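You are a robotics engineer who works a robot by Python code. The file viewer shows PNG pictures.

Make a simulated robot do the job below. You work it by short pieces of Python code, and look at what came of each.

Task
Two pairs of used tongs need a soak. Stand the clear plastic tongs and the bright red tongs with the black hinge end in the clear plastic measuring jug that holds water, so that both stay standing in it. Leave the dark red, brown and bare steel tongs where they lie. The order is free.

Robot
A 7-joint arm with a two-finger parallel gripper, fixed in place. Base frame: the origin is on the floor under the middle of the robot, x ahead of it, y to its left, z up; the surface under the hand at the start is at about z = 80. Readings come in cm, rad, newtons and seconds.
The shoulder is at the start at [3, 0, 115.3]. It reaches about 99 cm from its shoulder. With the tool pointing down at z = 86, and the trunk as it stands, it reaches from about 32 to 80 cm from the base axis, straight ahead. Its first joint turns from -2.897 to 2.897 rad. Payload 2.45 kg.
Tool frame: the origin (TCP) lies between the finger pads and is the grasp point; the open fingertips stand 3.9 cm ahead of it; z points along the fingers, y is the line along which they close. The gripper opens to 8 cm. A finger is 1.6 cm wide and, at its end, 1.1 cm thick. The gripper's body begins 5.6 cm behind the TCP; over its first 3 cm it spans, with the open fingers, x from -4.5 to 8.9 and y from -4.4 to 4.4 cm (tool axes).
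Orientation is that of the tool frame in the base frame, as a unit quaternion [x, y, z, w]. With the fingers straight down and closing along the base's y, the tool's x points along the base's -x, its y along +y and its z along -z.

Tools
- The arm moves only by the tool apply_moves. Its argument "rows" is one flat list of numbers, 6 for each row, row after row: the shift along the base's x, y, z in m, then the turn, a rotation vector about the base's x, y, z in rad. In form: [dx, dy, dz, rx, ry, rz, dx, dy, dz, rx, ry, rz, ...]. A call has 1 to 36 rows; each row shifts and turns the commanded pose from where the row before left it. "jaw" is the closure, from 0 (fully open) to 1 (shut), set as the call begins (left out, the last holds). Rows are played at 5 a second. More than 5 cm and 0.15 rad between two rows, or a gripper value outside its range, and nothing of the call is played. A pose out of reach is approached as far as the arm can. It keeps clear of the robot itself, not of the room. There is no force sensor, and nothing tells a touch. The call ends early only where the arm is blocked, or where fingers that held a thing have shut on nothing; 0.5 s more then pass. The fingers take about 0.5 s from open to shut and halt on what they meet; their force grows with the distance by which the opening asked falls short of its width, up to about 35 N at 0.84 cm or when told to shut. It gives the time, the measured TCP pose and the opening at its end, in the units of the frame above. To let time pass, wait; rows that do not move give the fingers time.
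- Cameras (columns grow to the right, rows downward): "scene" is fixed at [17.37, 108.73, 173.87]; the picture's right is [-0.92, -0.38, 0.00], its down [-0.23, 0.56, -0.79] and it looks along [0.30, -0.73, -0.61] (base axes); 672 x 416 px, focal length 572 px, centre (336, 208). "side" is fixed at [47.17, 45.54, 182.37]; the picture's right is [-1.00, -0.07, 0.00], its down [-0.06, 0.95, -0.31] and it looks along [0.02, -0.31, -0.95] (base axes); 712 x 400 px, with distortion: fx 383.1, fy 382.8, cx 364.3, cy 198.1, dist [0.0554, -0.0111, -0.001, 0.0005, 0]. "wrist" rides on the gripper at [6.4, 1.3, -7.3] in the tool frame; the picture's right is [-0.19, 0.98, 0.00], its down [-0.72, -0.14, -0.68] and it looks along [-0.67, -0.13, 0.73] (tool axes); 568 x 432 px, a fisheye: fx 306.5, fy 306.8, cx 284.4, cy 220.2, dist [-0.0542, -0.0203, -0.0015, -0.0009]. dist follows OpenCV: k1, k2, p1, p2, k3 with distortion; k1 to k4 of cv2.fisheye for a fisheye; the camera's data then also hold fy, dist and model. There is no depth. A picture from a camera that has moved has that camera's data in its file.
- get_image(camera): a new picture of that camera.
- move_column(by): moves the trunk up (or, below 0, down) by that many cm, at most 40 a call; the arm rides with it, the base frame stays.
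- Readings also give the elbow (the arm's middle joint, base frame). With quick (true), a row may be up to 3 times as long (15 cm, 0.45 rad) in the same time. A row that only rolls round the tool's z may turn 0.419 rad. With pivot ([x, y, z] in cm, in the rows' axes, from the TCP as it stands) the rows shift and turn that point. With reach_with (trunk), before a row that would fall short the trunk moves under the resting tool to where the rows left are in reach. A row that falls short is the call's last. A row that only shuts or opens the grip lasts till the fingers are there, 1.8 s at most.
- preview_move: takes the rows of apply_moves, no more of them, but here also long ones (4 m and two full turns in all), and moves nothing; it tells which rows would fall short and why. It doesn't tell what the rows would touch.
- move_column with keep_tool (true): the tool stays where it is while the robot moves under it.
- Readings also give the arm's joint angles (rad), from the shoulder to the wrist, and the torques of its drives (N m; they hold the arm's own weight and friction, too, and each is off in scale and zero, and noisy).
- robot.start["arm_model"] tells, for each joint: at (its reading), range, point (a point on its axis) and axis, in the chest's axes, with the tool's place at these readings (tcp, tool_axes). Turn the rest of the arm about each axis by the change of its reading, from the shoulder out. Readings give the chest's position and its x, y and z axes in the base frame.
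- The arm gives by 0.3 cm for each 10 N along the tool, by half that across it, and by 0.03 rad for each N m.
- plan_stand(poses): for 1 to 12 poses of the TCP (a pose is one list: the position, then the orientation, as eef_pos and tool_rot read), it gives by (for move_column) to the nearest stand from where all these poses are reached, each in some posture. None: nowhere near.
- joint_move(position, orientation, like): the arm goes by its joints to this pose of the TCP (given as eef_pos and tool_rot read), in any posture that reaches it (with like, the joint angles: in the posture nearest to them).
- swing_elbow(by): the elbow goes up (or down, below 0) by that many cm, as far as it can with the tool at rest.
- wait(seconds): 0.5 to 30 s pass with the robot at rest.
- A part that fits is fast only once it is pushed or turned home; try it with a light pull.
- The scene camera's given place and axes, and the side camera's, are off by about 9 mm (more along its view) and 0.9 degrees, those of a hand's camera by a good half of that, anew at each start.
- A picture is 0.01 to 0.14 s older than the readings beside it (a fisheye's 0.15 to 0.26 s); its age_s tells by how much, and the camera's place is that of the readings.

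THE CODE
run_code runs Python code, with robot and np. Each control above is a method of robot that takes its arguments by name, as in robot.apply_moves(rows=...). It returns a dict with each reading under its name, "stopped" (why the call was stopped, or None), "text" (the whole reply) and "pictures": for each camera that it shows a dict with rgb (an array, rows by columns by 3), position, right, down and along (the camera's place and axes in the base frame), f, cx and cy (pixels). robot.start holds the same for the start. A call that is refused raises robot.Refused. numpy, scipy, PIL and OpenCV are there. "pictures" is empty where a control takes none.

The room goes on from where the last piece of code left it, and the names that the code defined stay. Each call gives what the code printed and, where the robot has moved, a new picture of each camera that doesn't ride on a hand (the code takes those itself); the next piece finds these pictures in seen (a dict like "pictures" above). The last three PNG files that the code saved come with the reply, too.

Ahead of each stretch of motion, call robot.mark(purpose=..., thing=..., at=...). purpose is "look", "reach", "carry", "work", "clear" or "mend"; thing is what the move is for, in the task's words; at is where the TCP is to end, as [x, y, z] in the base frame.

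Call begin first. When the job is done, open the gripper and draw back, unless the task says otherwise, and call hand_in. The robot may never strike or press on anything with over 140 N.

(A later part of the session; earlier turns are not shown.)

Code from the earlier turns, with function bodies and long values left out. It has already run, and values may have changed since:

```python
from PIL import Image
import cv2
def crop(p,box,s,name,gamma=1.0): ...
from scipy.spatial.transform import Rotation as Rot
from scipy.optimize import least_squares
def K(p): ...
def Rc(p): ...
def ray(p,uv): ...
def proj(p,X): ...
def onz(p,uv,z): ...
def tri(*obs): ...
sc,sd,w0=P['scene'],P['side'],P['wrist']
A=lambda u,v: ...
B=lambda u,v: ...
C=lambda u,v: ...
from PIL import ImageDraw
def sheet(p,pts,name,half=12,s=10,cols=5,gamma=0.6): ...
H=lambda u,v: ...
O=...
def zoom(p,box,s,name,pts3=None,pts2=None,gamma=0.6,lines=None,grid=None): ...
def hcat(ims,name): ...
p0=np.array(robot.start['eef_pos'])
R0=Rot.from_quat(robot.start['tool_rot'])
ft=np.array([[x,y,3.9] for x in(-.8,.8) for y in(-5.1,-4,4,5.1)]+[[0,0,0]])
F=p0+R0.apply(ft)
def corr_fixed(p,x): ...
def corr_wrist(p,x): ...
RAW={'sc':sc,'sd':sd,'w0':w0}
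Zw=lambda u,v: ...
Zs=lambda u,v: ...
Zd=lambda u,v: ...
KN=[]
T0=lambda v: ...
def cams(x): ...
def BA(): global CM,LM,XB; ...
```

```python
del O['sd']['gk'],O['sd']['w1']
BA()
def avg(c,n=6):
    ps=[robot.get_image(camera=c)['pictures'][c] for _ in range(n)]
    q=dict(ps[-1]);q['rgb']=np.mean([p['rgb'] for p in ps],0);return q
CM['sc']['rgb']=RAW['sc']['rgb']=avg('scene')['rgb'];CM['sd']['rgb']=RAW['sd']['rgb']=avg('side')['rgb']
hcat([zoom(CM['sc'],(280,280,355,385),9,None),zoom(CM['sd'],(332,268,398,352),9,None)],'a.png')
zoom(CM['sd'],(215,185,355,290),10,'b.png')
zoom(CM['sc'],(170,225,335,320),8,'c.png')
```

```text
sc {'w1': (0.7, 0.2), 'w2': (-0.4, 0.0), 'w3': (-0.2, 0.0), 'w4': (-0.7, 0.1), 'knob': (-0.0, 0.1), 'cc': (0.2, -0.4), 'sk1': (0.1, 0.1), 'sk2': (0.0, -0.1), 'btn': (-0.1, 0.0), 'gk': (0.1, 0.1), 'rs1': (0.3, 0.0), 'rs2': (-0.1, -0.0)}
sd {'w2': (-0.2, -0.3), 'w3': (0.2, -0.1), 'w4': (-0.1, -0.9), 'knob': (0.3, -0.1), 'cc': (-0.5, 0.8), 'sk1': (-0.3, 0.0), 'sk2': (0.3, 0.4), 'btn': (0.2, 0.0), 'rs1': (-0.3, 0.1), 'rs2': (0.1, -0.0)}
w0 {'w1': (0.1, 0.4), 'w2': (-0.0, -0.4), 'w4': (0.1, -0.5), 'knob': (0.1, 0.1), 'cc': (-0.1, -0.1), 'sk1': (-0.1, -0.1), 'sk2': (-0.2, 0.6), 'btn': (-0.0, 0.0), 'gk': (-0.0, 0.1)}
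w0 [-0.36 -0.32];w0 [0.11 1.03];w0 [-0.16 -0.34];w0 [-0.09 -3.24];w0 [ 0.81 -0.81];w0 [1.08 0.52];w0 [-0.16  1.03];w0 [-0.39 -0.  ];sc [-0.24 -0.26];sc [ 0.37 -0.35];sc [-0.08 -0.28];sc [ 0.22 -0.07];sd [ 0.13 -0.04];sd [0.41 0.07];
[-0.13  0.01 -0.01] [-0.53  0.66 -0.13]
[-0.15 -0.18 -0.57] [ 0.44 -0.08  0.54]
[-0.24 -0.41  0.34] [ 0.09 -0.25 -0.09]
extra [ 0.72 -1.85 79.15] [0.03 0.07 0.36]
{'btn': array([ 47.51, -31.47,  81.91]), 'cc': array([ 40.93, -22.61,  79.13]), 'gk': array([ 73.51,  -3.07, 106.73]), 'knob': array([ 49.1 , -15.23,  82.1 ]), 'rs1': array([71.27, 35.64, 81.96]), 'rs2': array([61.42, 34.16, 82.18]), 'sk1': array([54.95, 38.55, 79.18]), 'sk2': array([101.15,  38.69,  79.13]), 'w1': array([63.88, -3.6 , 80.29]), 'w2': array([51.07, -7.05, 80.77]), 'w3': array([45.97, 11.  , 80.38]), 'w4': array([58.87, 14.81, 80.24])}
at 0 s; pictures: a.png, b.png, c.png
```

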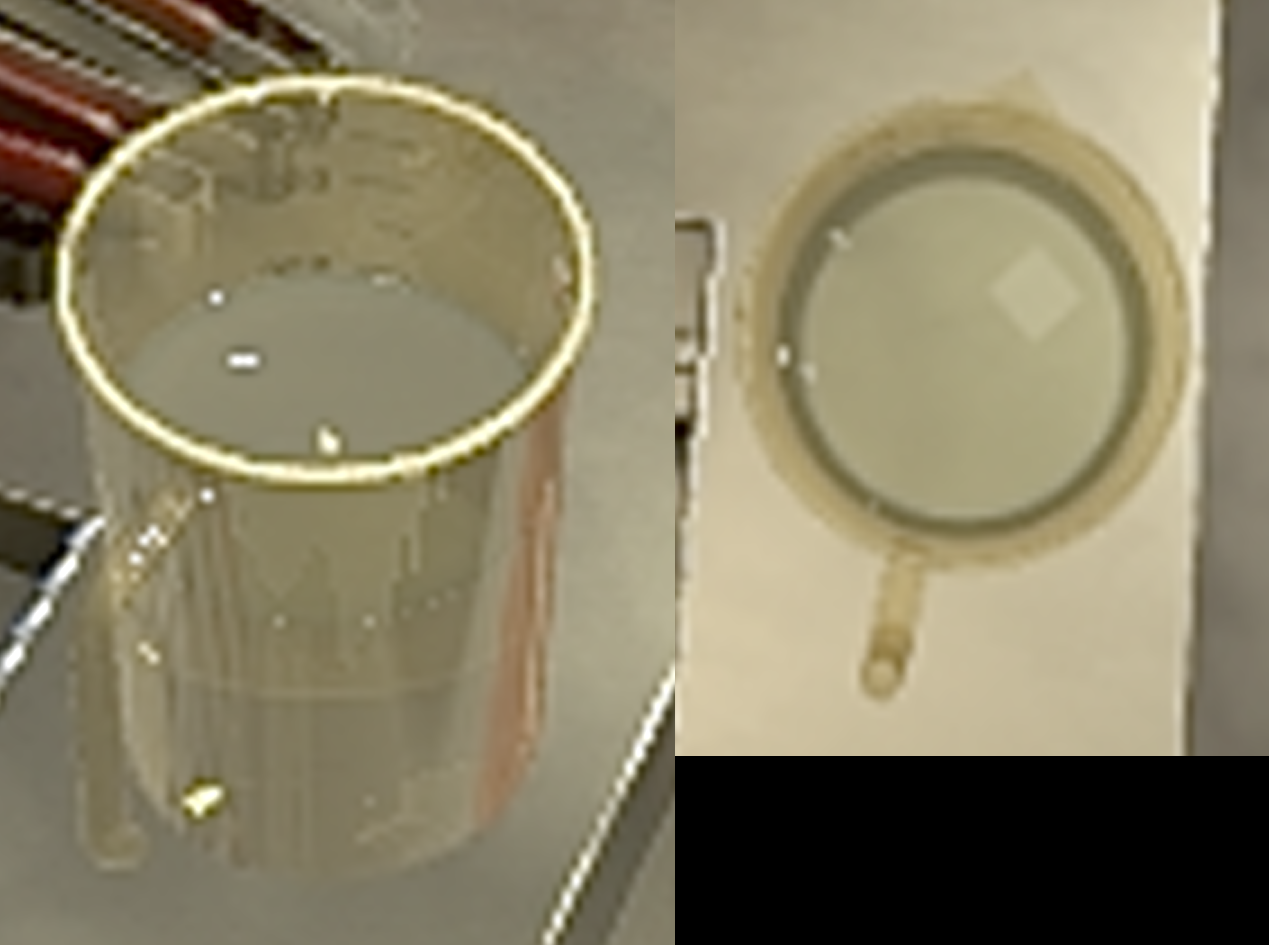

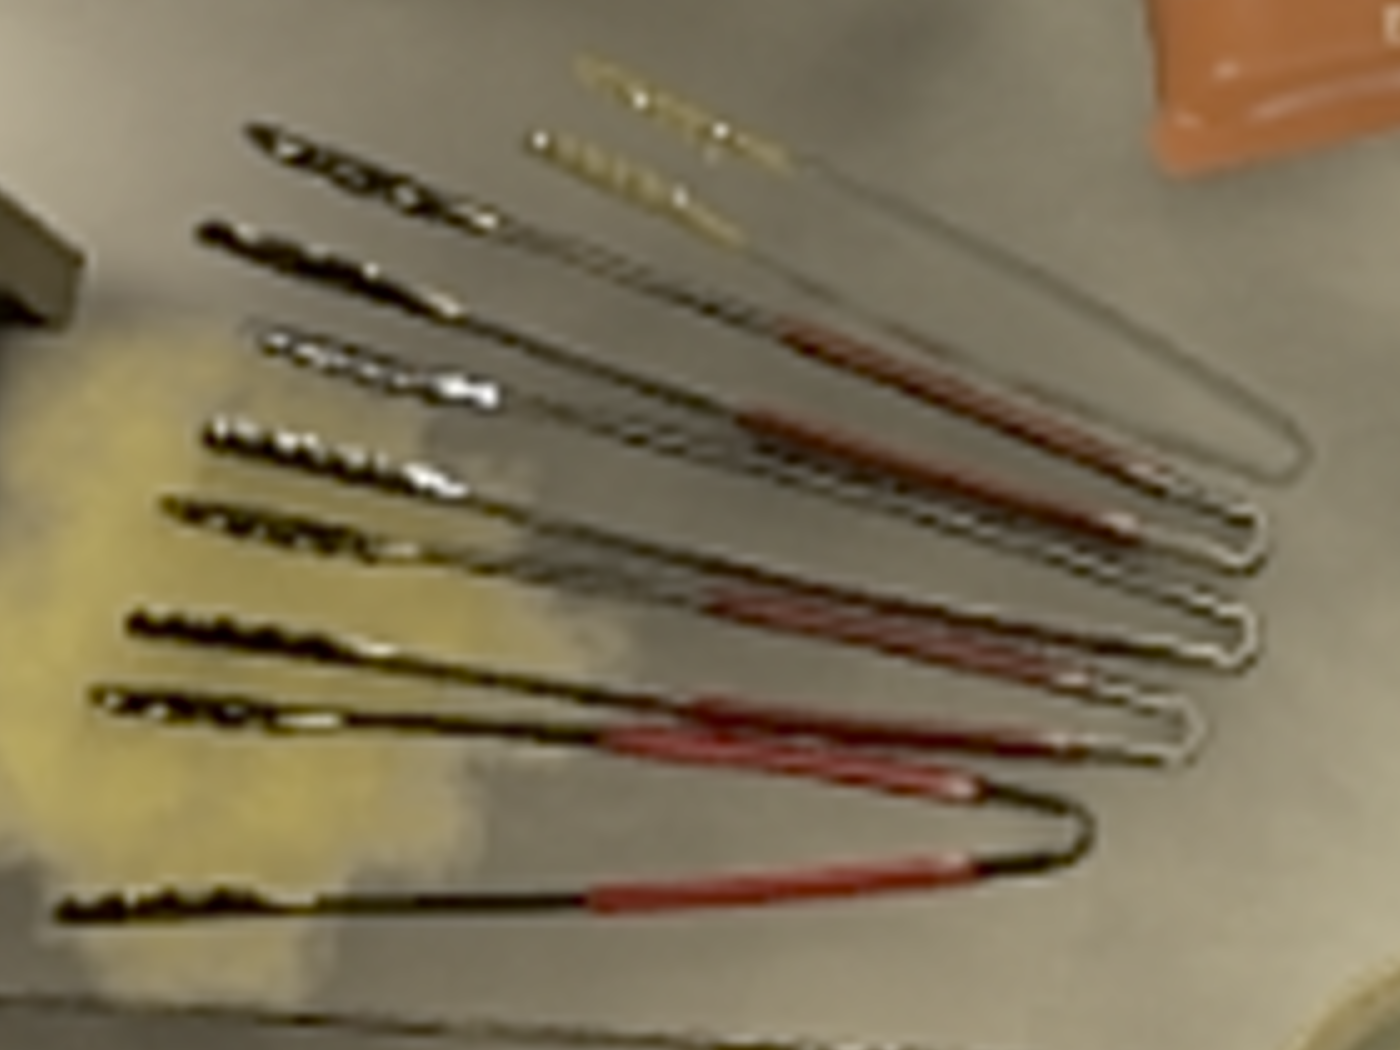

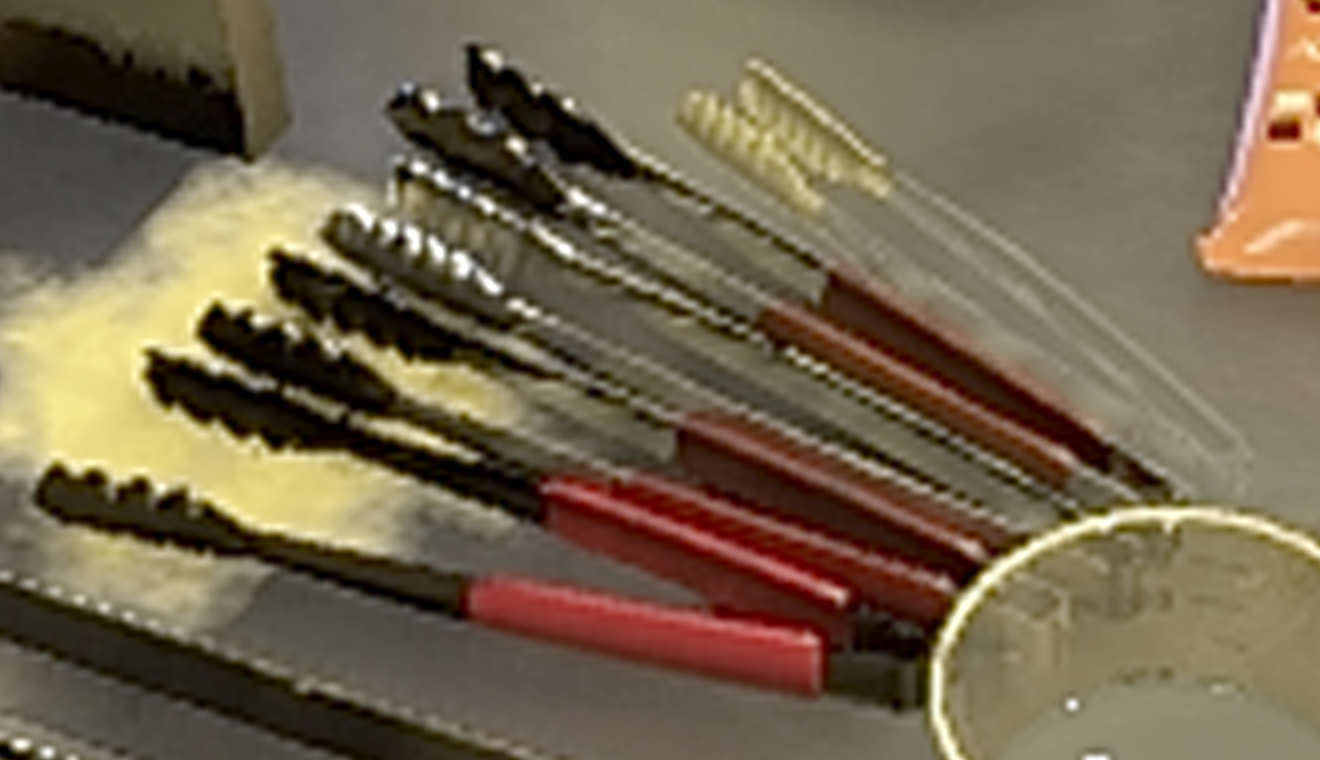

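```python
Ja=lambda u,v:(280+u/9,280+v/9); Jb=lambda u,v:(332+(u-675)/9,268+v/9)
Tb=lambda u,v:(215+u/10,185+v/10); Ta=lambda u,v:(170+u/8,225+v/8)
def fitcirc(obs,z=None):
    def r(x):
        zz=x[3] if z is None else z
        return [np.linalg.norm(onz(CM[c],uv,zz)[:2]-x[:2])-x[2] for c,uv in obs]
    s=least_squares(r,[47,42,6,93]);return s.x,np.std(s.fun)
rim=[('sc',Ja(*a)) for a in [(64,275),(588,275),(330,80),(325,476),(130,146),(520,147),(140,417),(510,420)]]+[('sd',Jb(*a)) for a in [(742,335),(1184,335),(963,104),(963,563)]]
bot=[('sd',Jb(*a)) for a in [(802,350),(1127,350),(963,177),(963,520)]]+[('sc',Ja(*a)) for a in [(320,878),(430,855),(230,860)]]
wat=[('sd',Jb(*a)) for a in [(779,340),(1150,340),(963,145),(963,537)]]+[('sc',Ja(*a)) for a in [(325,270),(150,340),(500,335)]]
def report():
    print('rim',fitcirc(rim),'bot',fitcirc(bot),'water',fitcirc(wat))
    for n,a,b in [('red tip L',(35,492),(55,914)),('red tip R',(143,365),(88,695)),('sl L start',(472,580),(588,900)),('sl L end',(820,634),(972,866)),('sl R start',(546,482),(605,738)),('sl R end',(849,598),(978,789)),
      ('clear tip out',(750,62),(578,62)),('clear tip in',(690,92),(530,137)),('clear head end out',(889,172),(795,158)),('clear hinge',(1248,455),(1303,462))]:
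        print(n,*tri((CM['sc'],Ta(*a)),(CM['sd'],Tb(*b))))
report()
for n,b,z in [('red hinge',(1097,830),81.8),('clear o1',(900,205),81),('clear o2',(1000,258),81),('clear o3',(1100,312),81),('clear o4',(1200,372),81),('clear o5',(1280,422),81),('clear i1',(830,300),81),('clear i2',(930,352),81),('clear i3',(1030,390),81),('clear i4',(1150,436),81),('clear i5',(1260,476),81)]: print(n,onz(CM['sd'],Tb(*b),z))
# sleeve bottom height
for a,y in [((820,692),34.4),((470,618),35.9)]:
    o,d=ray(CM['sc'],Ta(*a));print(o+d*(y-o[1])/d[1])
# obstacles
for n,a,b in [('panel foot',H(411,484),H(446,421)),('panel top',H(352,112),H(226,250)),('shelf corner',H(382,77),H(232,177)),('grinder front corner',H(560,205),H(497,180))]:
    print(n,*tri((CM['sc'],a),(CM['sd'],b)))
```

```text
rim (array([47.59, 41.71,  5.44, 93.96]), np.float64(0.05840712677617351)) bot (array([47.58, 41.57,  4.64, 79.63]), np.float64(0.04734079475384844)) water (array([47.57, 41.71,  4.83, 88.68]), np.float64(0.059959378335623884))
red tip L [85.04 36.83 80.84] [0.01 0.01]
red tip R [85.32 31.16 80.72] [0.03 0.03]
sl L start [71.32 35.65 81.77] [0.07 0.07]
sl L end [61.46 34.1  82.25] [0.02 0.02]
sl R start [71.49 31.46 81.64] [0.02 0.02]
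sl R end [61.65 32.06 81.6 ] [0. 0.]
clear tip out [74.85 13.11 81.92] [0.03 0.03]
clear tip in [75.73 15.43 82.2 ] [0.06 0.06]
clear head end out [68.84 15.22 81.12] [0.08 0.08]
clear hinge [53.88 22.71 81.61] [0.15 0.15]
red hinge [58.43 32.91 81.8 ]
clear o1 [65.75 16.27 81.  ]
clear o2 [62.84 17.57 81.  ]
clear o3 [59.95 18.89 81.  ]
clear o4 [57.07 20.36 81.  ]
clear o5 [54.78 21.59 81.  ]
clear i1 [67.31 19.1  81.  ]
clear i2 [64.42 20.35 81.  ]
clear i3 [61.6  21.21 81.  ]
clear i4 [58.24 22.23 81.  ]
clear i5 [55.18 23.11 81.  ]
[61.4  34.4  80.29]
[71.46 35.9  80.46]
panel foot [88.91 18.61 78.59] [0.04 0.04]
panel top [ 87.92  19.34 128.39] [0.21 0.21]
shelf corner [ 87.63  14.12 130.25] [0.17 0.17]
grinder front corner [ 74.68   1.42 112.68] [0.08 0.08]
at 0 s; pictures: none, as the robot has not moved
```

```python
from scipy.spatial.transform import Slerp
from scipy.interpolate import PchipInterpolator, CubicSpline
RD=Rot.from_quat([0,1,0,0])
def ori(yaw,fwd): return Rot.from_euler('z',yaw,degrees=True)*Rot.from_euler('y',-fwd,degrees=True)*RD
def torows(ps,Rs):
    rows=[]
    for i in range(1,len(ps)):
        rows+=list((ps[i]-ps[i-1])/100)+list((Rs[i]*Rs[i-1].inv()).as_rotvec())
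    return [float(v) for v in rows]
cmd_p,cmd_R=p0.copy(),R0
Rg=ori(8.9,30); print(Rg.as_matrix().T)
gp=np.array([66.5,34.92,81.0]) # point on the arm between the pads
pg=gp-Rg.apply([0,0,3.3])
pre=pg+[0,0,7]
J=np.array([47.58,41.68,79.7])
tipR=np.array([85.2,34.0,80.8])
for psi in (180,160,140):
    D=Rot.from_euler('z',psi-180,degrees=True)*Rot.from_euler('y',70,degrees=True)*Rot.from_euler('z',-2.3,degrees=True)
    u=np.array([np.cos(np.radians(psi)),np.sin(np.radians(psi)),0])
    pe=J-2*u+D.apply(pg-tipR)
    print(psi,pe)
    r=robot.preview_move(rows=torows([p0,pre,pg,pg+[0,0,10],pe+[0,0,18],pe],[R0,Rg,Rg,Rg,D*Rg,D*Rg]))
    print(r['text'])
print(r.keys())
```

```text
[[-0.86 -0.13 -0.5 ]
 [-0.15  0.99  0.  ]
 [ 0.49  0.08 -0.87]]
180 [45.51 43.16 99.81]
every row is in reach
160 [46.15 43.78 99.81]
every row is in reach
140 [46.95 44.14 99.81]
every row is in reach
dict_keys(['stopped', 'text', 'every row is in reach', 'pictures'])
at 0 s; pictures: scene, side
```

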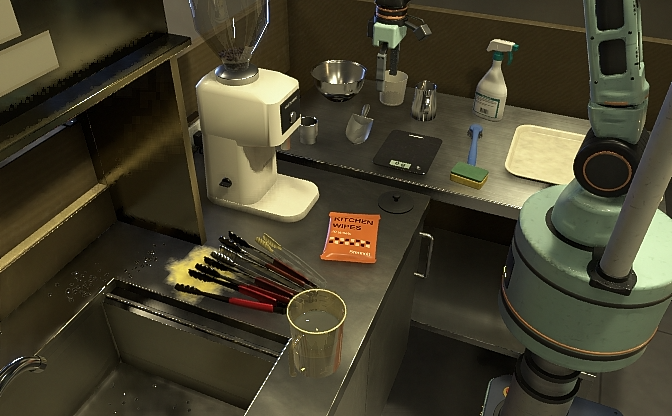

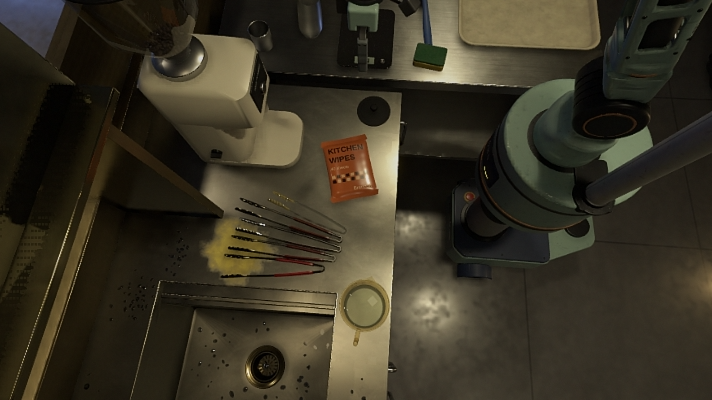

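```python
from scipy.spatial.transform import RotationSpline
def plan(wps,step=3.5,ang=0.11,start=None,minn=3):
    s=start or (cmd_p,cmd_R)
    ps=np.array([s[0]]+[w[0] for w in wps]);Rs=Rot.concatenate([s[1]]+[w[1] for w in wps])
    d=[max(np.linalg.norm(ps[i+1]-ps[i])/step,(Rs[i+1]*Rs[i].inv()).magnitude()/ang,1e-3) for i in range(len(wps))]
    t=np.r_[0,np.cumsum(d)]
    fp=PchipInterpolator(t,ps);fr=PchipInterpolator(t,(Rs*Rs[0].inv()).as_rotvec())
    tt=np.linspace(0,t[-1],600);pp=fp(tt);RR=Rot.from_rotvec(fr(tt))*Rs[0]
    L=np.r_[0,np.cumsum(np.maximum(np.linalg.norm(np.diff(pp,axis=0),axis=1)/step,(RR[1:]*RR[:-1].inv()).magnitude()/ang))]
    n=minn
    while True:
        v=np.array([min(1,(i+1)/3,(n-i)/4) for i in range(n)])
        if v.sum()>=L[-1]:break
        n+=1
    ts=np.interp(np.r_[0,np.cumsum(v)]/v.sum()*L[-1],L,tt)
    return fp(ts),Rot.from_rotvec(fr(ts))*Rs[0]
def play(pl,jaw=None):
    global cmd_p,cmd_R,last
    rows=torows(*pl);kw={} if jaw is None else {'jaw':jaw}
    last=robot.apply_moves(rows=rows,**kw)
    cmd_p,cmd_R=pl[0][-1],pl[1][-1]
    print(len(rows)//6,'rows',last['text']);print('err',np.array(last['eef_pos'])-cmd_p,np.degrees((Rot.from_quat(last['tool_rot'])*cmd_R.inv()).as_rotvec()))
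    return last
POSE={}
def snap(i):
    RAW[f'w{i}']=avg('wrist',4);RAW[f'sc{i}']=avg('scene',4);RAW[f'sd{i}']=avg('side',4)
    POSE[i]=(np.array(last['eef_pos']),Rot.from_quat(last['tool_rot']),last['width'])
    CM.update(cams(XB))
def tips(i,z=3.9):
    p,R,w=POSE[i];return p+R.apply([[x,y,z] for x in(-.75,.75) for y in(-w/2-1.1,-w/2,w/2,w/2+1.1)])
gp=np.array([67.0,35.0,81.0]);pg=gp-Rg.apply([0,0,3.3]);pre=pg+[0,0,6.5]
pl=plan([(np.array([62.5,27,102]),ori(7.5,25)),(pre,Rg)],step=4)
print(pl[0])
robot.mark(purpose='reach',thing='bright red tongs with the black hinge end',at=pg.tolist())
play(pl,jaw=0.75)
snap(1)
zoom(CM['w1'],(0,0,568,432),2.4,'a.png',tips(1),gamma=0.8)
def around(c,X,h,s,name=None,**k):
    u,v=proj(CM[c],X)[0];u=int(u);v=int(v);print(c,'box',u-h,v-h,'scale',s);return zoom(CM[c],(u-h,v-h,u+h,v+h),s,name,**k)
hcat([around('sc1',pre,50,7,pts3=tips(1)),around('sd1',pre,50,7,pts3=tips(1))],'b.png')
```

```text
[[ 50.97  -4.93 123.62]
 [ 51.37  -3.8  123.23]
 [ 52.17  -1.56 122.37]
 [ 53.36   1.74 120.94]
 [ 54.52   4.97 119.34]
 [ 55.65   8.12 117.56]
 [ 56.75  11.19 115.62]
 [ 57.83  14.17 113.53]
 [ 58.87  17.05 111.31]
 [ 59.89  19.84 108.96]
 [ 60.87  22.55 106.49]
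 [ 61.83  25.16 103.92]
 [ 62.75  27.68 101.24]
 [ 63.59  29.95  98.33]
 [ 64.34  31.98  95.22]
 [ 64.87  33.4   92.81]
 [ 65.2   34.3   91.18]
 [ 65.37  34.74  90.36]]
17 rows t: 5.0
eef_pos: [65.38, 34.48, 90.52]
tool_rot: [-0.073, 0.963, 0.018, 0.257]
width: 2.0
joint angles: [-0.691, 0.976, -0.192, 1.51, -0.344, 0.206, 0.789]
joint torques: [-0.09, -27.74, -2.18, -7.33, -0.03, -0.32, 0.05]
elbow: [31.17, 22.09, 134.77]
joints allow a turn about the tool's z of: [3.491, -4.363]
trunk travel left (down, up): [-18.1, 35.9]
chest position: [-0.0, 0.1, 115.27]
chest axes: [[1.0, -0.0002, -0.0003], [0.0002, 1.0, -0.0002], [0.0003, 0.0002, 1.0]]
err [ 0.01 -0.26  0.16] [-0.18  0.1  -0.27]
sc1 box 202 223 scale 7
sd1 box 240 218 scale 7
at 5 s; pictures: scene, side, a.png, b.png
```

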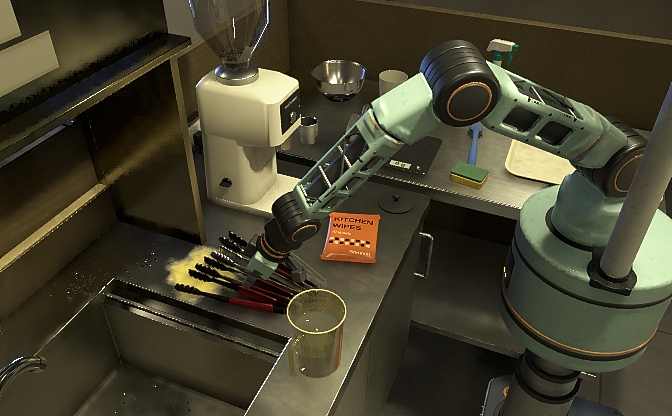

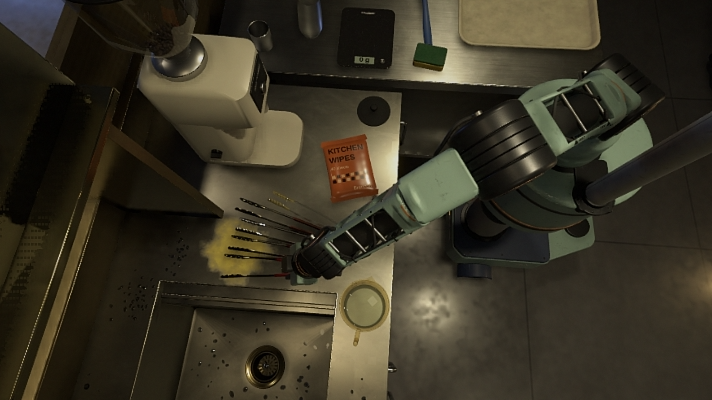

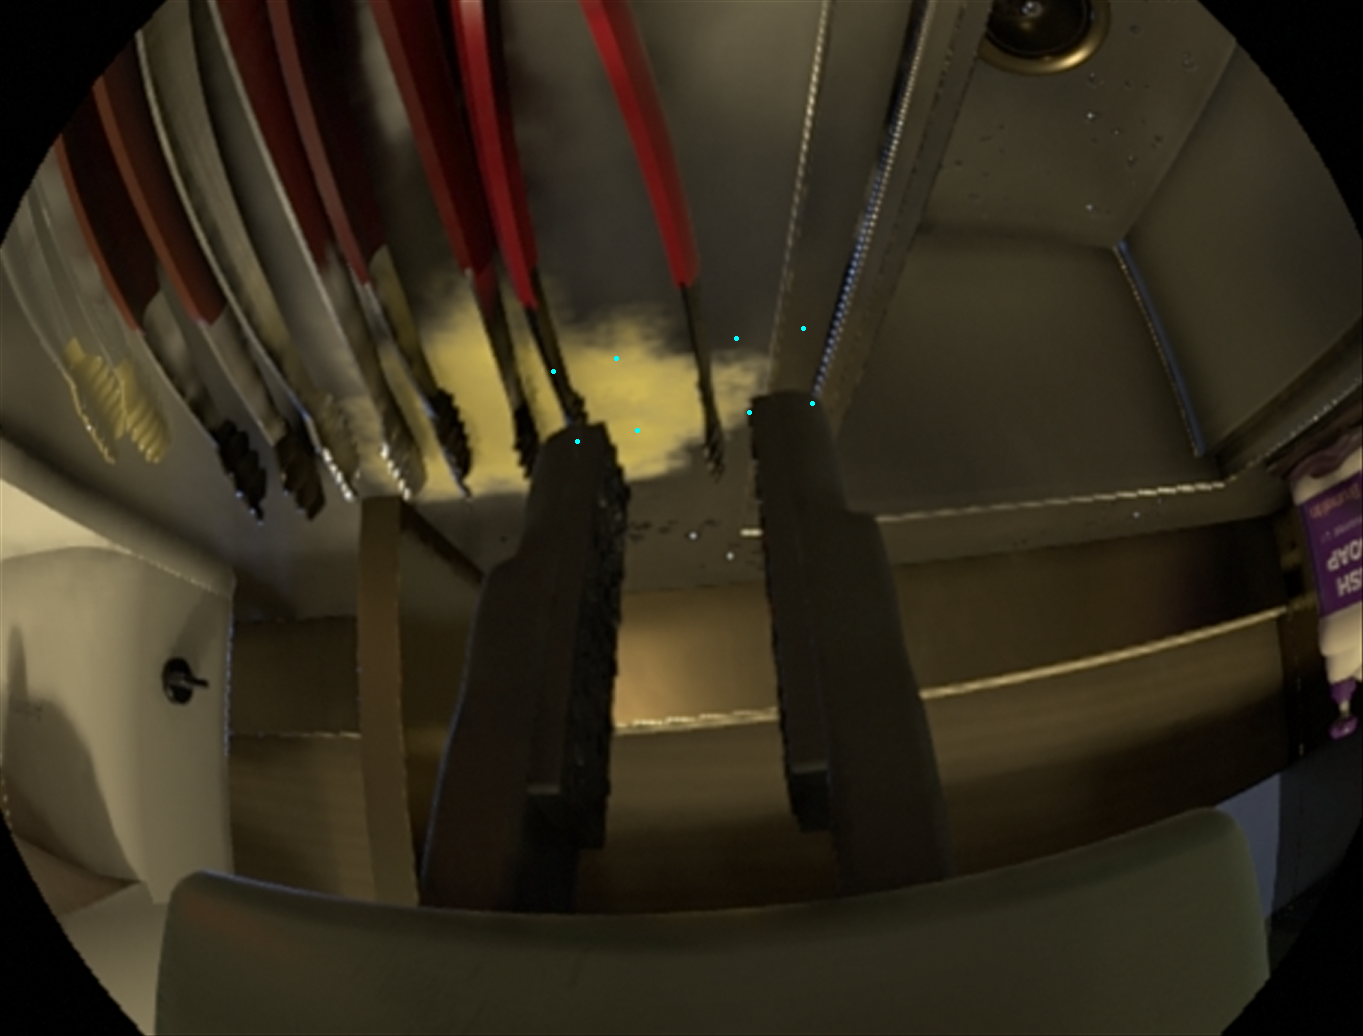

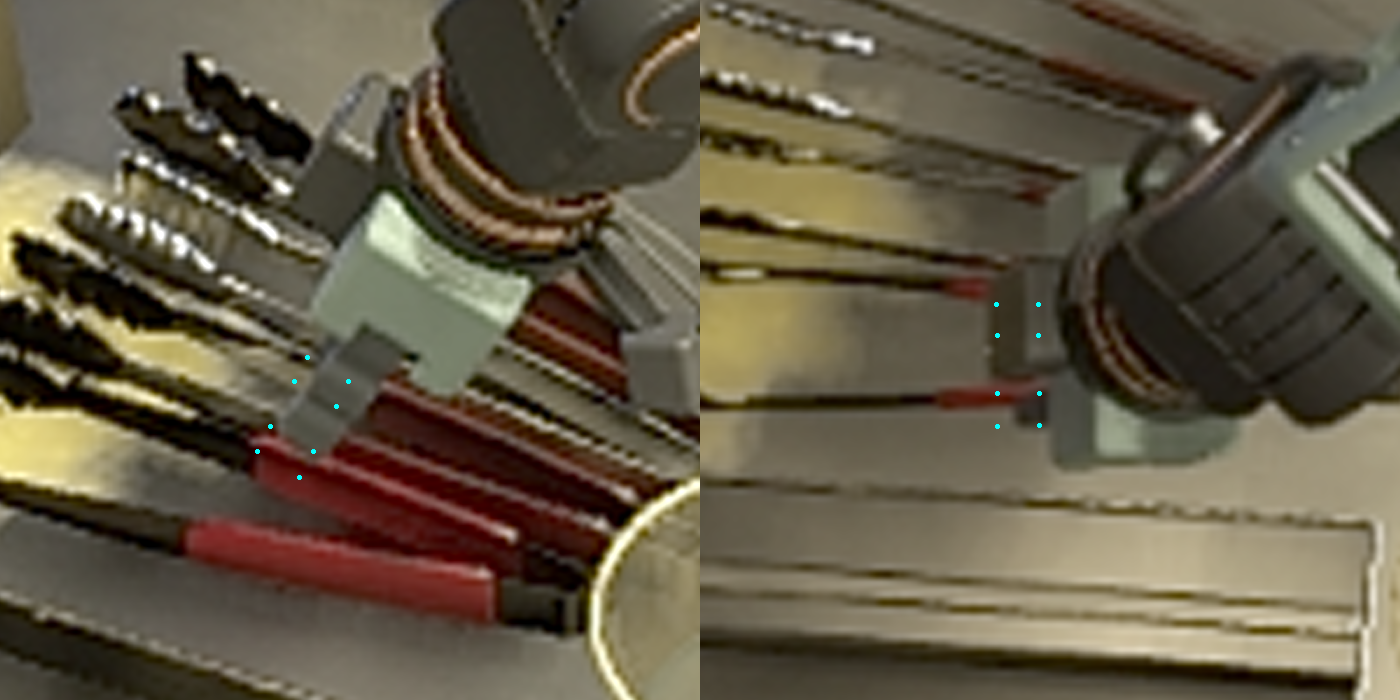

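```python
zoom(CM['w1'],(190,90,380,370),4.5,'a.png',np.r_[tips(1,2.8),tips(1,-2.95),[[71.32,35.65,81.77],[71.49,31.46,81.64],[85.04,36.83,80.84]]],gamma=0.45)
zoom(CM['w1'],(0,90,220,310),5,'b.png',[[74.85,13.11,81.92],[75.73,15.43,82.2],[68.84,15.22,81.12],[88.91,18.61,79.2]],gamma=0.55)
for n,a,b in [('br1',(832,269),(783,333)),('br2',(762,311),(740,415)),('dr1',(681,424),(705,603))]:
    X,e=tri((CM['sc'],Ta(*a)),(CM['sd'],Tb(*b)));print(n,X,e,proj(CM['w1'],X))
X,e=tri((CM['sc'],H(451,366)),(CM['sd'],H(433,307)));print(X,e,proj(CM['w1'],X))
hcat([zoom(CM['sc1'],(230,260,270,300),16,None,tips(1,2.8)),zoom(CM['sd'],(245,345,285,385),16,None)],'c.png')
```

```text
br1 [68.33 20.23 81.48] [0.03 0.03] [[ 60.21 128.68]]
br2 [69.28 22.61 81.46] [0.08 0.08] [[ 91.05 126.81]]
dr1 [69.4  27.65 81.31] [0.07 0.07] [[157.34 108.28]]
[89.51  5.86 88.57] [0.09 0.09] [[ 77.11 281.84]]
at 5 s; pictures: a.png, b.png, c.png
```

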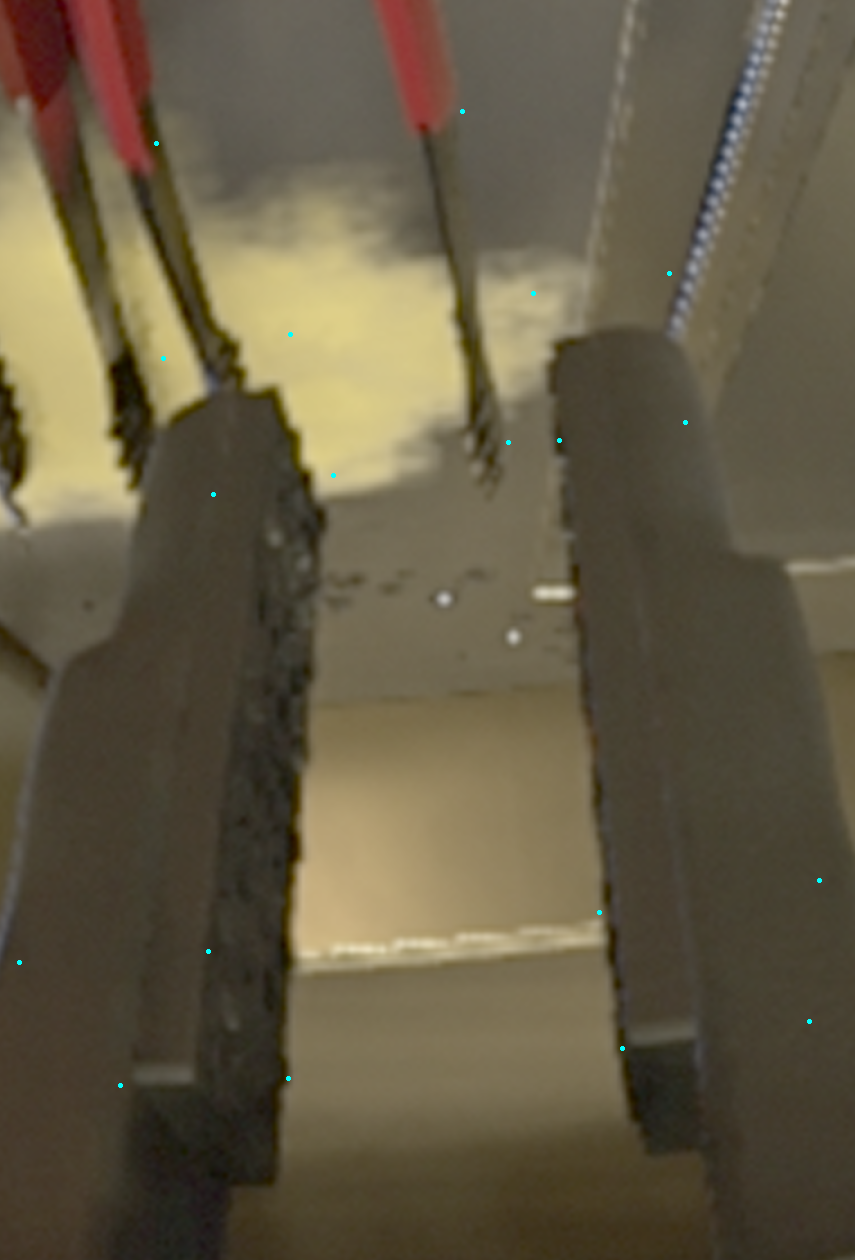

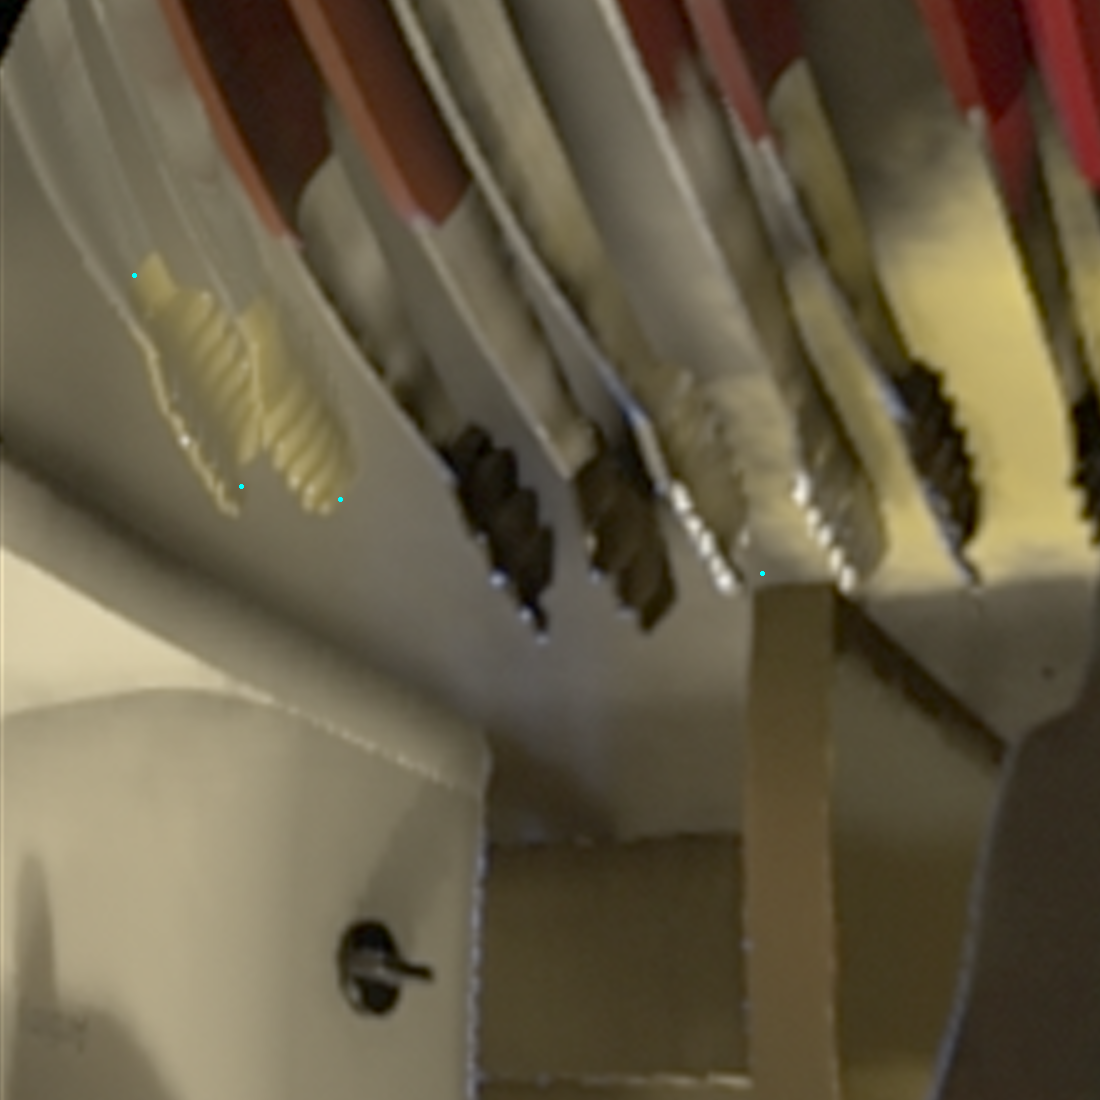

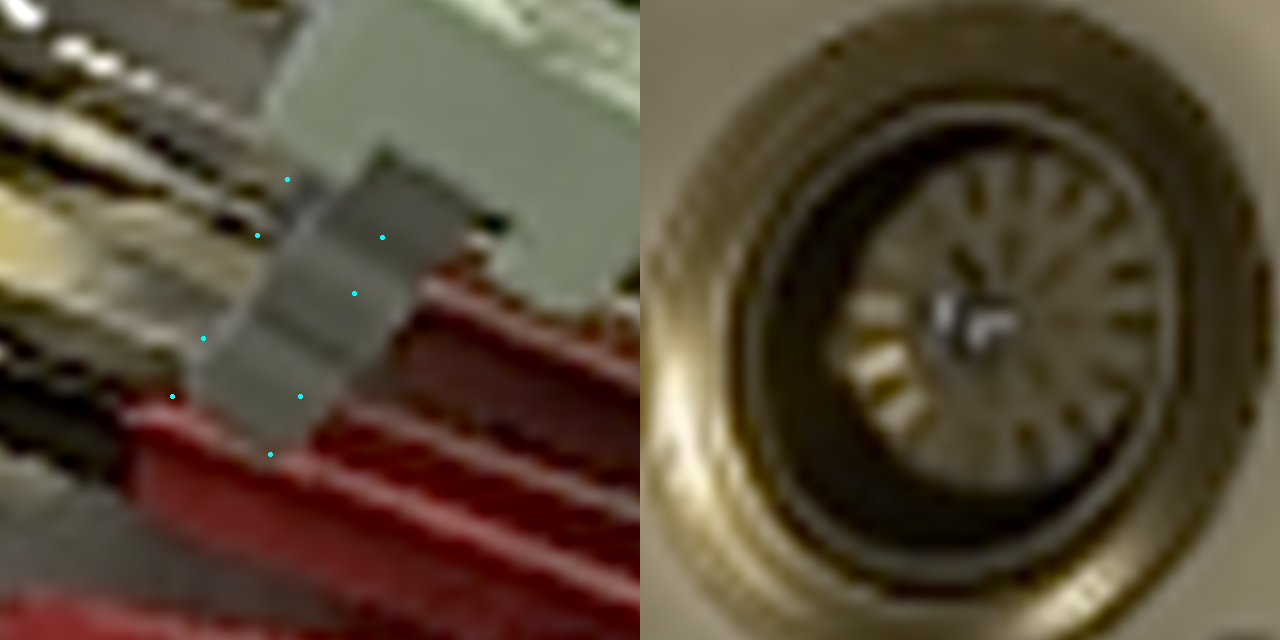

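```python
Wa=lambda u,v:(190+u/4.5,90+v/4.5);Wb=lambda u,v:(u/5,90+v/5)
O['sc'].update(rs1=Ta(472,580),rs3=Ta(546,482),br1=Ta(832,269),br2=Ta(762,311),dr1=Ta(681,424),sw=H(451,366),ct1=Ta(750,62),ct2=Ta(690,92),rtL=Ta(35,492))
O['sd'].update(rs1=Tb(588,900),rs3=Tb(605,738),br1=Tb(783,333),br2=Tb(740,415),dr1=Tb(705,603),sw=H(433,307),ct1=Tb(578,62),ct2=Tb(530,137),rtL=Tb(55,914),drain=(245+(975-640)/16,345+325/16))
O['w1']=dict(rs1=Wa(423,130),rs3=Wa(135,172),br1=Wb(284,237),br2=Wb(413,220),dr1=Wb(757,141),sw=Wb(385,968),ct1=Wb(234,513),ct2=Wb(325,511),rtL=Wa(492,480),drain=(1031/2.4,8/2.4))
for sx,y,z,uv,sg in [(1,-1,'t',(275,390),.7),(-1,-1,'t',(324,515),1.2),(1,1,'t',(555,342),.7),(1,-1,'r',(194,1080),1),(-1,-1,'r',(275,1183),1),(1,1,'r',(626,1038),1),(-1,1,'r',(646,1152),1)]:
    KN.append(('w1',(lambda e,sx=sx,y=y,z=z:POSE[1][0]+POSE[1][1].apply([sx*e[0],y,(3.9 if z=='t' else e[1])-e[2]])),Wa(*uv),sg))
for v,uv in [([-.8,2.1],(188,398)),([.8,2.1],(280,465))]:
    KN.append(('sc',(lambda e,v=v:POSE[1][0]+POSE[1][1].apply(v+[3.8-e[2]])),(230+uv[0]/16,260+uv[1]/16),1.0))
NE=6
def BA(verbose=True):
    global XB,CM,LM
    names=sorted({n for o in O.values() for n in o if sum(n in oo for oo in O.values())>1})
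    X0=[tri(*[(CM[c],O[c][n]) for c in O if n in O[c]])[0] for n in names]
    def res(x,verbose=False):
        cm=cams(x);X=dict(zip(names,x[18+NE:].reshape(-1,3)));r=[];ex=x[18:18+NE]
        for c in O:
            ns=[n for n in O[c] if n in X]
            e=proj(cm[c],[X[n] for n in ns])-np.array([O[c][n] for n in ns]); r+=list(e.ravel()/(0.5 if c in('sc','sd','w0') else 1.0))
            if verbose: print(c,{n:tuple(np.round(a,1).tolist()) for n,a in zip(ns,e)})
        for c,f,uv,s in KN:
            e=proj(cm[c],f(ex))[0]-uv; r+=list(e/s)
            if verbose: print(c,e,end=';')
        for o,sp,sr in [(0,.7,.011),(6,.7,.011),(12,.4,.006)]:
            r+=list(x[o:o+3]/sp)+list(x[o+3:o+6]/sr)
        r+=[(ex[0]-.78)/.05,ex[4]/3,ex[5]/3]+[(X[n][2]-ex[3])/.1 for n in('cc','sk1','sk2')]
        return np.array(r)
    x0=np.r_[XB[:18],.78,-1.8,1.3,79.3,0,0,np.ravel(X0)]
    s=least_squares(res,x0,loss='soft_l1',x_scale='jac',max_nfev=60);res(s.x,verbose)
    XB=s.x;CM=cams(XB);LM=dict(zip(names,XB[18+NE:].reshape(-1,3)))
    sdv=np.sqrt(np.diag(np.linalg.inv(s.jac.T@s.jac)))
    print()
    for o in(0,6,12):print(XB[o:o+3],np.degrees(XB[o+3:o+6]),sdv[o:o+3])
    print('extra',XB[18:18+NE],sdv[18:18+NE]);print(LM)
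BA();report()
for i,(p,R) in [(0,(p0,R0)),(1,POSE[1][:2])]:
    c=RAW[f'w{i}'];print(R.inv().apply(c['position']-p),np.round(R.inv().apply(c['along'])*100,1),np.round(R.inv().apply(c['right'])*100,1))
```

```text
sc {'w1': (0.8, 0.2), 'w2': (-0.3, 0.0), 'w3': (-0.2, 0.0), 'w4': (-0.7, 0.1), 'knob': (0.1, 0.0), 'cc': (0.3, -0.6), 'sk1': (0.1, 0.0), 'sk2': (0.0, 0.0), 'btn': (-0.0, -0.0), 'gk': (0.1, 0.1), 'rs1': (0.4, 0.2), 'rs2': (-0.1, -0.0), 'rs3': (0.0, 0.2), 'br1': (-0.4, -0.2), 'br2': (0.9, -0.3), 'dr1': (-0.3, -0.5), 'sw': (0.1, 0.3), 'ct1': (-0.3, 0.0), 'ct2': (-0.2, 0.4), 'rtL': (0.1, -1.0)}
sd {'w2': (-0.1, -0.3), 'w3': (0.3, -0.1), 'w4': (-0.0, -0.9), 'knob': (0.3, -0.0), 'cc': (-0.4, 0.9), 'sk1': (-0.3, 0.0), 'sk2': (0.3, 0.4), 'btn': (0.2, 0.2), 'rs1': (-0.3, -0.3), 'rs2': (0.1, -0.0), 'rs3': (-0.0, 0.3), 'br1': (-0.0, 0.2), 'br2': (0.1, -0.2), 'dr1': (0.2, 0.0), 'sw': (-0.6, 0.1), 'ct1': (-0.0, 0.1), 'ct2': (0.2, -0.3), 'rtL': (-0.1, -0.0), 'drain': (-0.1, -0.0)}
w0 {'w1': (0.1, 0.4), 'w2': (-0.0, -0.3), 'w4': (0.1, -0.5), 'knob': (0.1, 0.2), 'cc': (-0.1, -0.1), 'sk1': (-0.0, -0.1), 'sk2': (-0.3, 0.7), 'btn': (-0.0, 0.1), 'gk': (-0.0, 0.1)}
w1 {'rs1': (0.2, 0.1), 'rs3': (-0.4, 0.2), 'br1': (-0.5, -0.3), 'br2': (1.8, -0.0), 'dr1': (0.0, -0.3), 'sw': (-1.2, 0.3), 'ct1': (-0.6, -0.1), 'ct2': (0.1, 0.4), 'rtL': (0.6, -1.1), 'drain': (0.1, -0.2)}
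w0 [-0.7  -0.07];w0 [-0.39  0.53];w0 [ 0.12 -0.95];w0 [ 0.29 -4.61];w0 [ 0.67 -0.2 ];w0 [0.55 0.31];w0 [0.53 0.62];w0 [ 0.59 -1.22];sc [-0.34  0.02];sc [ 0.34 -0.09];sc [-0.2  -0.19];sc [0.16 0.  ];sd [0.01 0.02];sd [0.36 0.09];w1 [ 1.75 -0.72];w1 [0.59 1.55];w1 [-3.25  0.35];w1 [ 0.96 -0.59];w1 [ 1.14 -0.31];w1 [-3.16  1.04];w1 [-2.9   0.37];sc [-0.1  0.4];sc [0.82 0.13];
[ 0.39 -0.87 -0.51] [-0.51  0.49 -0.34] [0.46 0.41 0.51]
[-0.17 -0.43 -1.13] [ 0.35 -0.29  0.3 ] [0.37 0.38 0.23]
[-0.22 -0.42  0.41] [-0.02 -0.36  0.11] [0.04 0.05 0.06]
extra [ 0.7  -1.83  1.81 79.62  0.    0.  ] [0.02 0.05 0.03 0.19 3.   3.  ]
{'br1': array([68.38, 20.06, 82.05]), 'br2': array([69.24, 22.23, 81.92]), 'btn': array([ 47.52, -31.18,  82.3 ]), 'cc': array([ 41.04, -22.35,  79.6 ]), 'ct1': array([74.85, 12.9 , 82.36]), 'ct2': array([75.79, 15.  , 82.33]), 'dr1': array([69.41, 27.4 , 81.99]), 'drain': array([76.2 , 59.01, 55.74]), 'gk': array([ 73.34,  -3.16, 106.94]), 'knob': array([ 49.16, -15.11,  82.48]), 'rs1': array([71.48, 35.11, 81.98]), 'rs2': array([61.57, 33.8 , 82.59]), 'rs3': array([71.53, 31.15, 82.09]), 'rtL': array([84.9 , 36.38, 81.71]), 'sk1': array([55.17, 38.18, 79.64]), 'sk2': array([101.02,  38.12,  79.63]), 'sw': array([89.45,  5.55, 88.81]), 'w1': array([63.85, -3.63, 80.73]), 'w2': array([51.14, -7.01, 81.16]), 'w3': array([46.17, 10.91, 80.76]), 'w4': array([58.97, 14.64, 80.66])}
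rim (array([47.85, 41.36,  5.39, 94.26]), np.float64(0.058594037408263265)) bot (array([47.9 , 41.2 ,  4.6 , 80.01]), np.float64(0.04013091045931909)) water (array([47.85, 41.35,  4.78, 89.03]), np.float64(0.05421693791331792))
red tip L [85.01 36.35 81.33] [0.01 0.01]
red tip R [85.26 30.72 81.21] [0.03 0.03]
sl L start [71.39 35.24 82.21] [0.07 0.07]
sl L end [61.61 33.74 82.67] [0.02 0.02]
sl R start [71.55 31.08 82.08] [0.02 0.02]
sl R end [61.79 31.72 82.02] [0.01 0.01]
clear tip out [74.82 12.87 82.36] [0.03 0.03]
clear tip in [75.69 15.17 82.64] [0.06 0.06]
clear head end out [68.87 14.99 81.55] [0.08 0.08]
clear hinge [54.06 22.49 82.01] [0.15 0.15]
[ 6.32  1.45 -7.18] [-67.  -13.   73.1] [-19.2  98.1  -0.2]
[ 6.33  1.49 -7.19] [-67.  -13.   73.1] [-19.3  98.1  -0.2]
at 5 s; pictures: none, as the robot has not moved
```

```python
a=CM['w1']['rgb'];red=(a[...,0]>1.6*a[...,1])&(a[...,0]>35)
for v in (2,20,40,60,80,100,114):
    us=np.where(red[v,232:310])[0]+232
    ui=np.where(red[v,150:232])[0]+150
    print(v,onz(CM['w1'],(us.min()-.5,v),82.1),onz(CM['w1'],(us.max()+.5,v),80.7),onz(CM['w1'],(us.max()+.5,v),82.1),'inner arm',onz(CM['w1'],(ui.max()+.5,v),80.4))
zoom(CM['w1'],(170,0,330,140),7,'a.png',gamma=0.5)
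```

```text
2 [62.65 33.61 82.1 ] [63.6  34.47 80.7 ] [62.79 34.46 82.1 ] inner arm [63.2  31.75 80.4 ]
20 [63.69 33.78 82.1 ] [64.76 34.62 80.7 ] [63.81 34.6  82.1 ] inner arm [64.34 31.59 80.4 ]
40 [64.92 34.01 82.1 ] [66.14 34.88 80.7 ] [65.04 34.83 82.1 ] inner arm [65.71 31.47 80.4 ]
60 [66.26 34.21 82.1 ] [67.64 35.13 80.7 ] [66.37 35.05 82.1 ] inner arm [67.2  31.33 80.4 ]
80 [67.74 34.4  82.1 ] [69.31 35.36 80.7 ] [67.86 35.26 82.1 ] inner arm [68.87 31.27 80.4 ]
100 [69.43 34.62 82.1 ] [71.21 35.57 80.7 ] [69.54 35.44 82.1 ] inner arm [70.8  31.38 80.4 ]
114 [70.76 34.79 82.1 ] [72.71 35.62 80.7 ] [70.87 35.48 82.1 ] inner arm [72.22 31.04 80.4 ]
at 5 s; pictures: a.png
```

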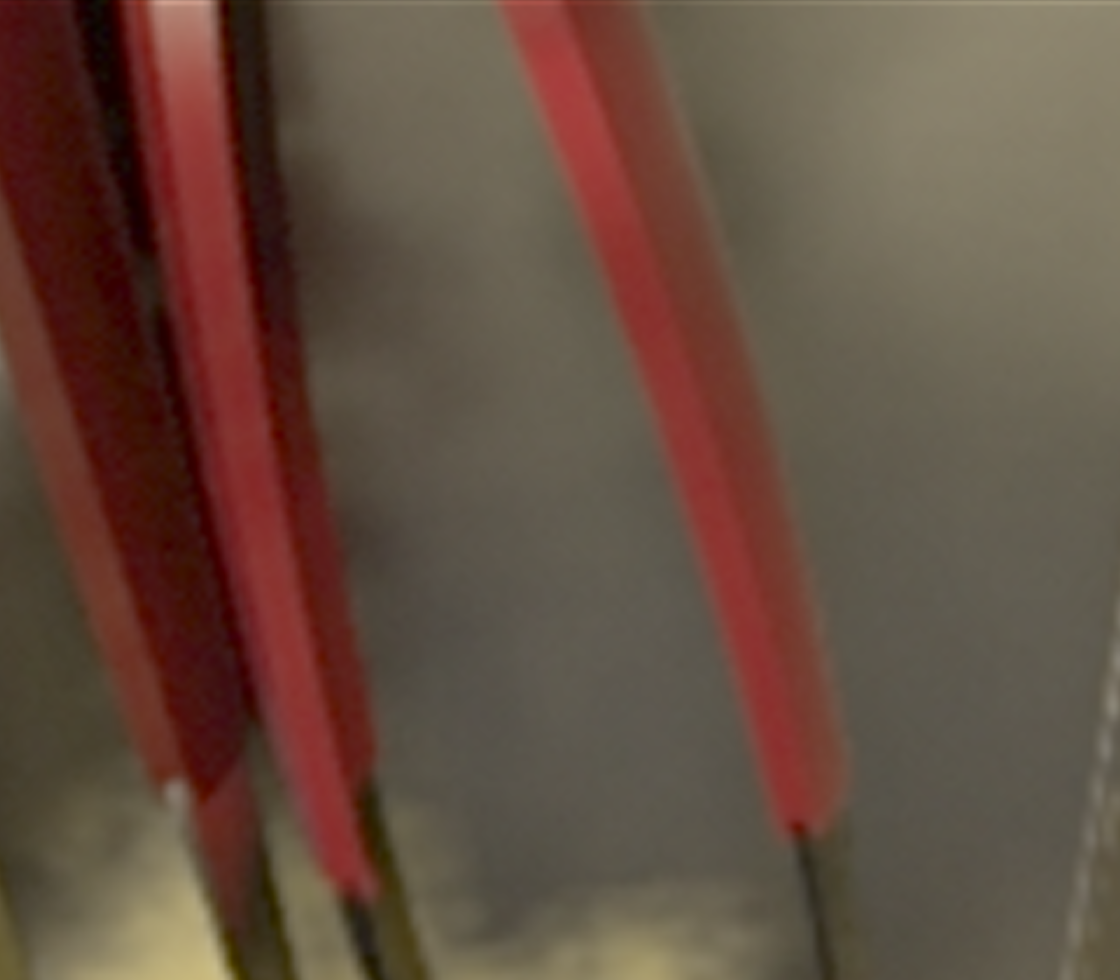

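```python
Rg=ori(8.6,30);pg=np.array([66.15,34.7,82.3])
play(plan([(pg,Rg)],step=2.2))
snap(2)
zoom(CM['w2'],(0,0,568,432),2.4,'a.png',np.r_[tips(2,2.1),[LM['rs1'],LM['rs3'],LM['dr1'],LM['br1']]],gamma=0.55)
hcat([around('sc2',pg+[-5,0,5],70,6,pts3=tips(2,2.1))],'b.png')
```

```text
7 rows t: 6.8
eef_pos: [66.17, 34.68, 84.17]
tool_rot: [-0.072, 0.962, 0.028, 0.264]
width: 1.68
joint angles: [-0.698, 1.119, -0.218, 1.435, -0.323, 0.12, 0.81]
joint torques: [0.77, -6.71, 1.4, 2.6, -0.09, 1.45, -0.05]
elbow: [32.79, 23.78, 129.59]
joints allow a turn about the tool's z of: [3.491, -4.538]
trunk travel left (down, up): [-18.1, 35.9]
chest position: [-0.14, -0.12, 115.2]
chest axes: [[1.0, -0.0002, 0.0021], [0.0002, 1.0, 0.0012], [-0.0021, -0.0012, 1.0]]
err [ 0.02 -0.02  1.87] [ 1.01 -0.62  0.2 ]
sc2 box 201 222 scale 6
at 7 s; pictures: scene, side, a.png, b.png
```

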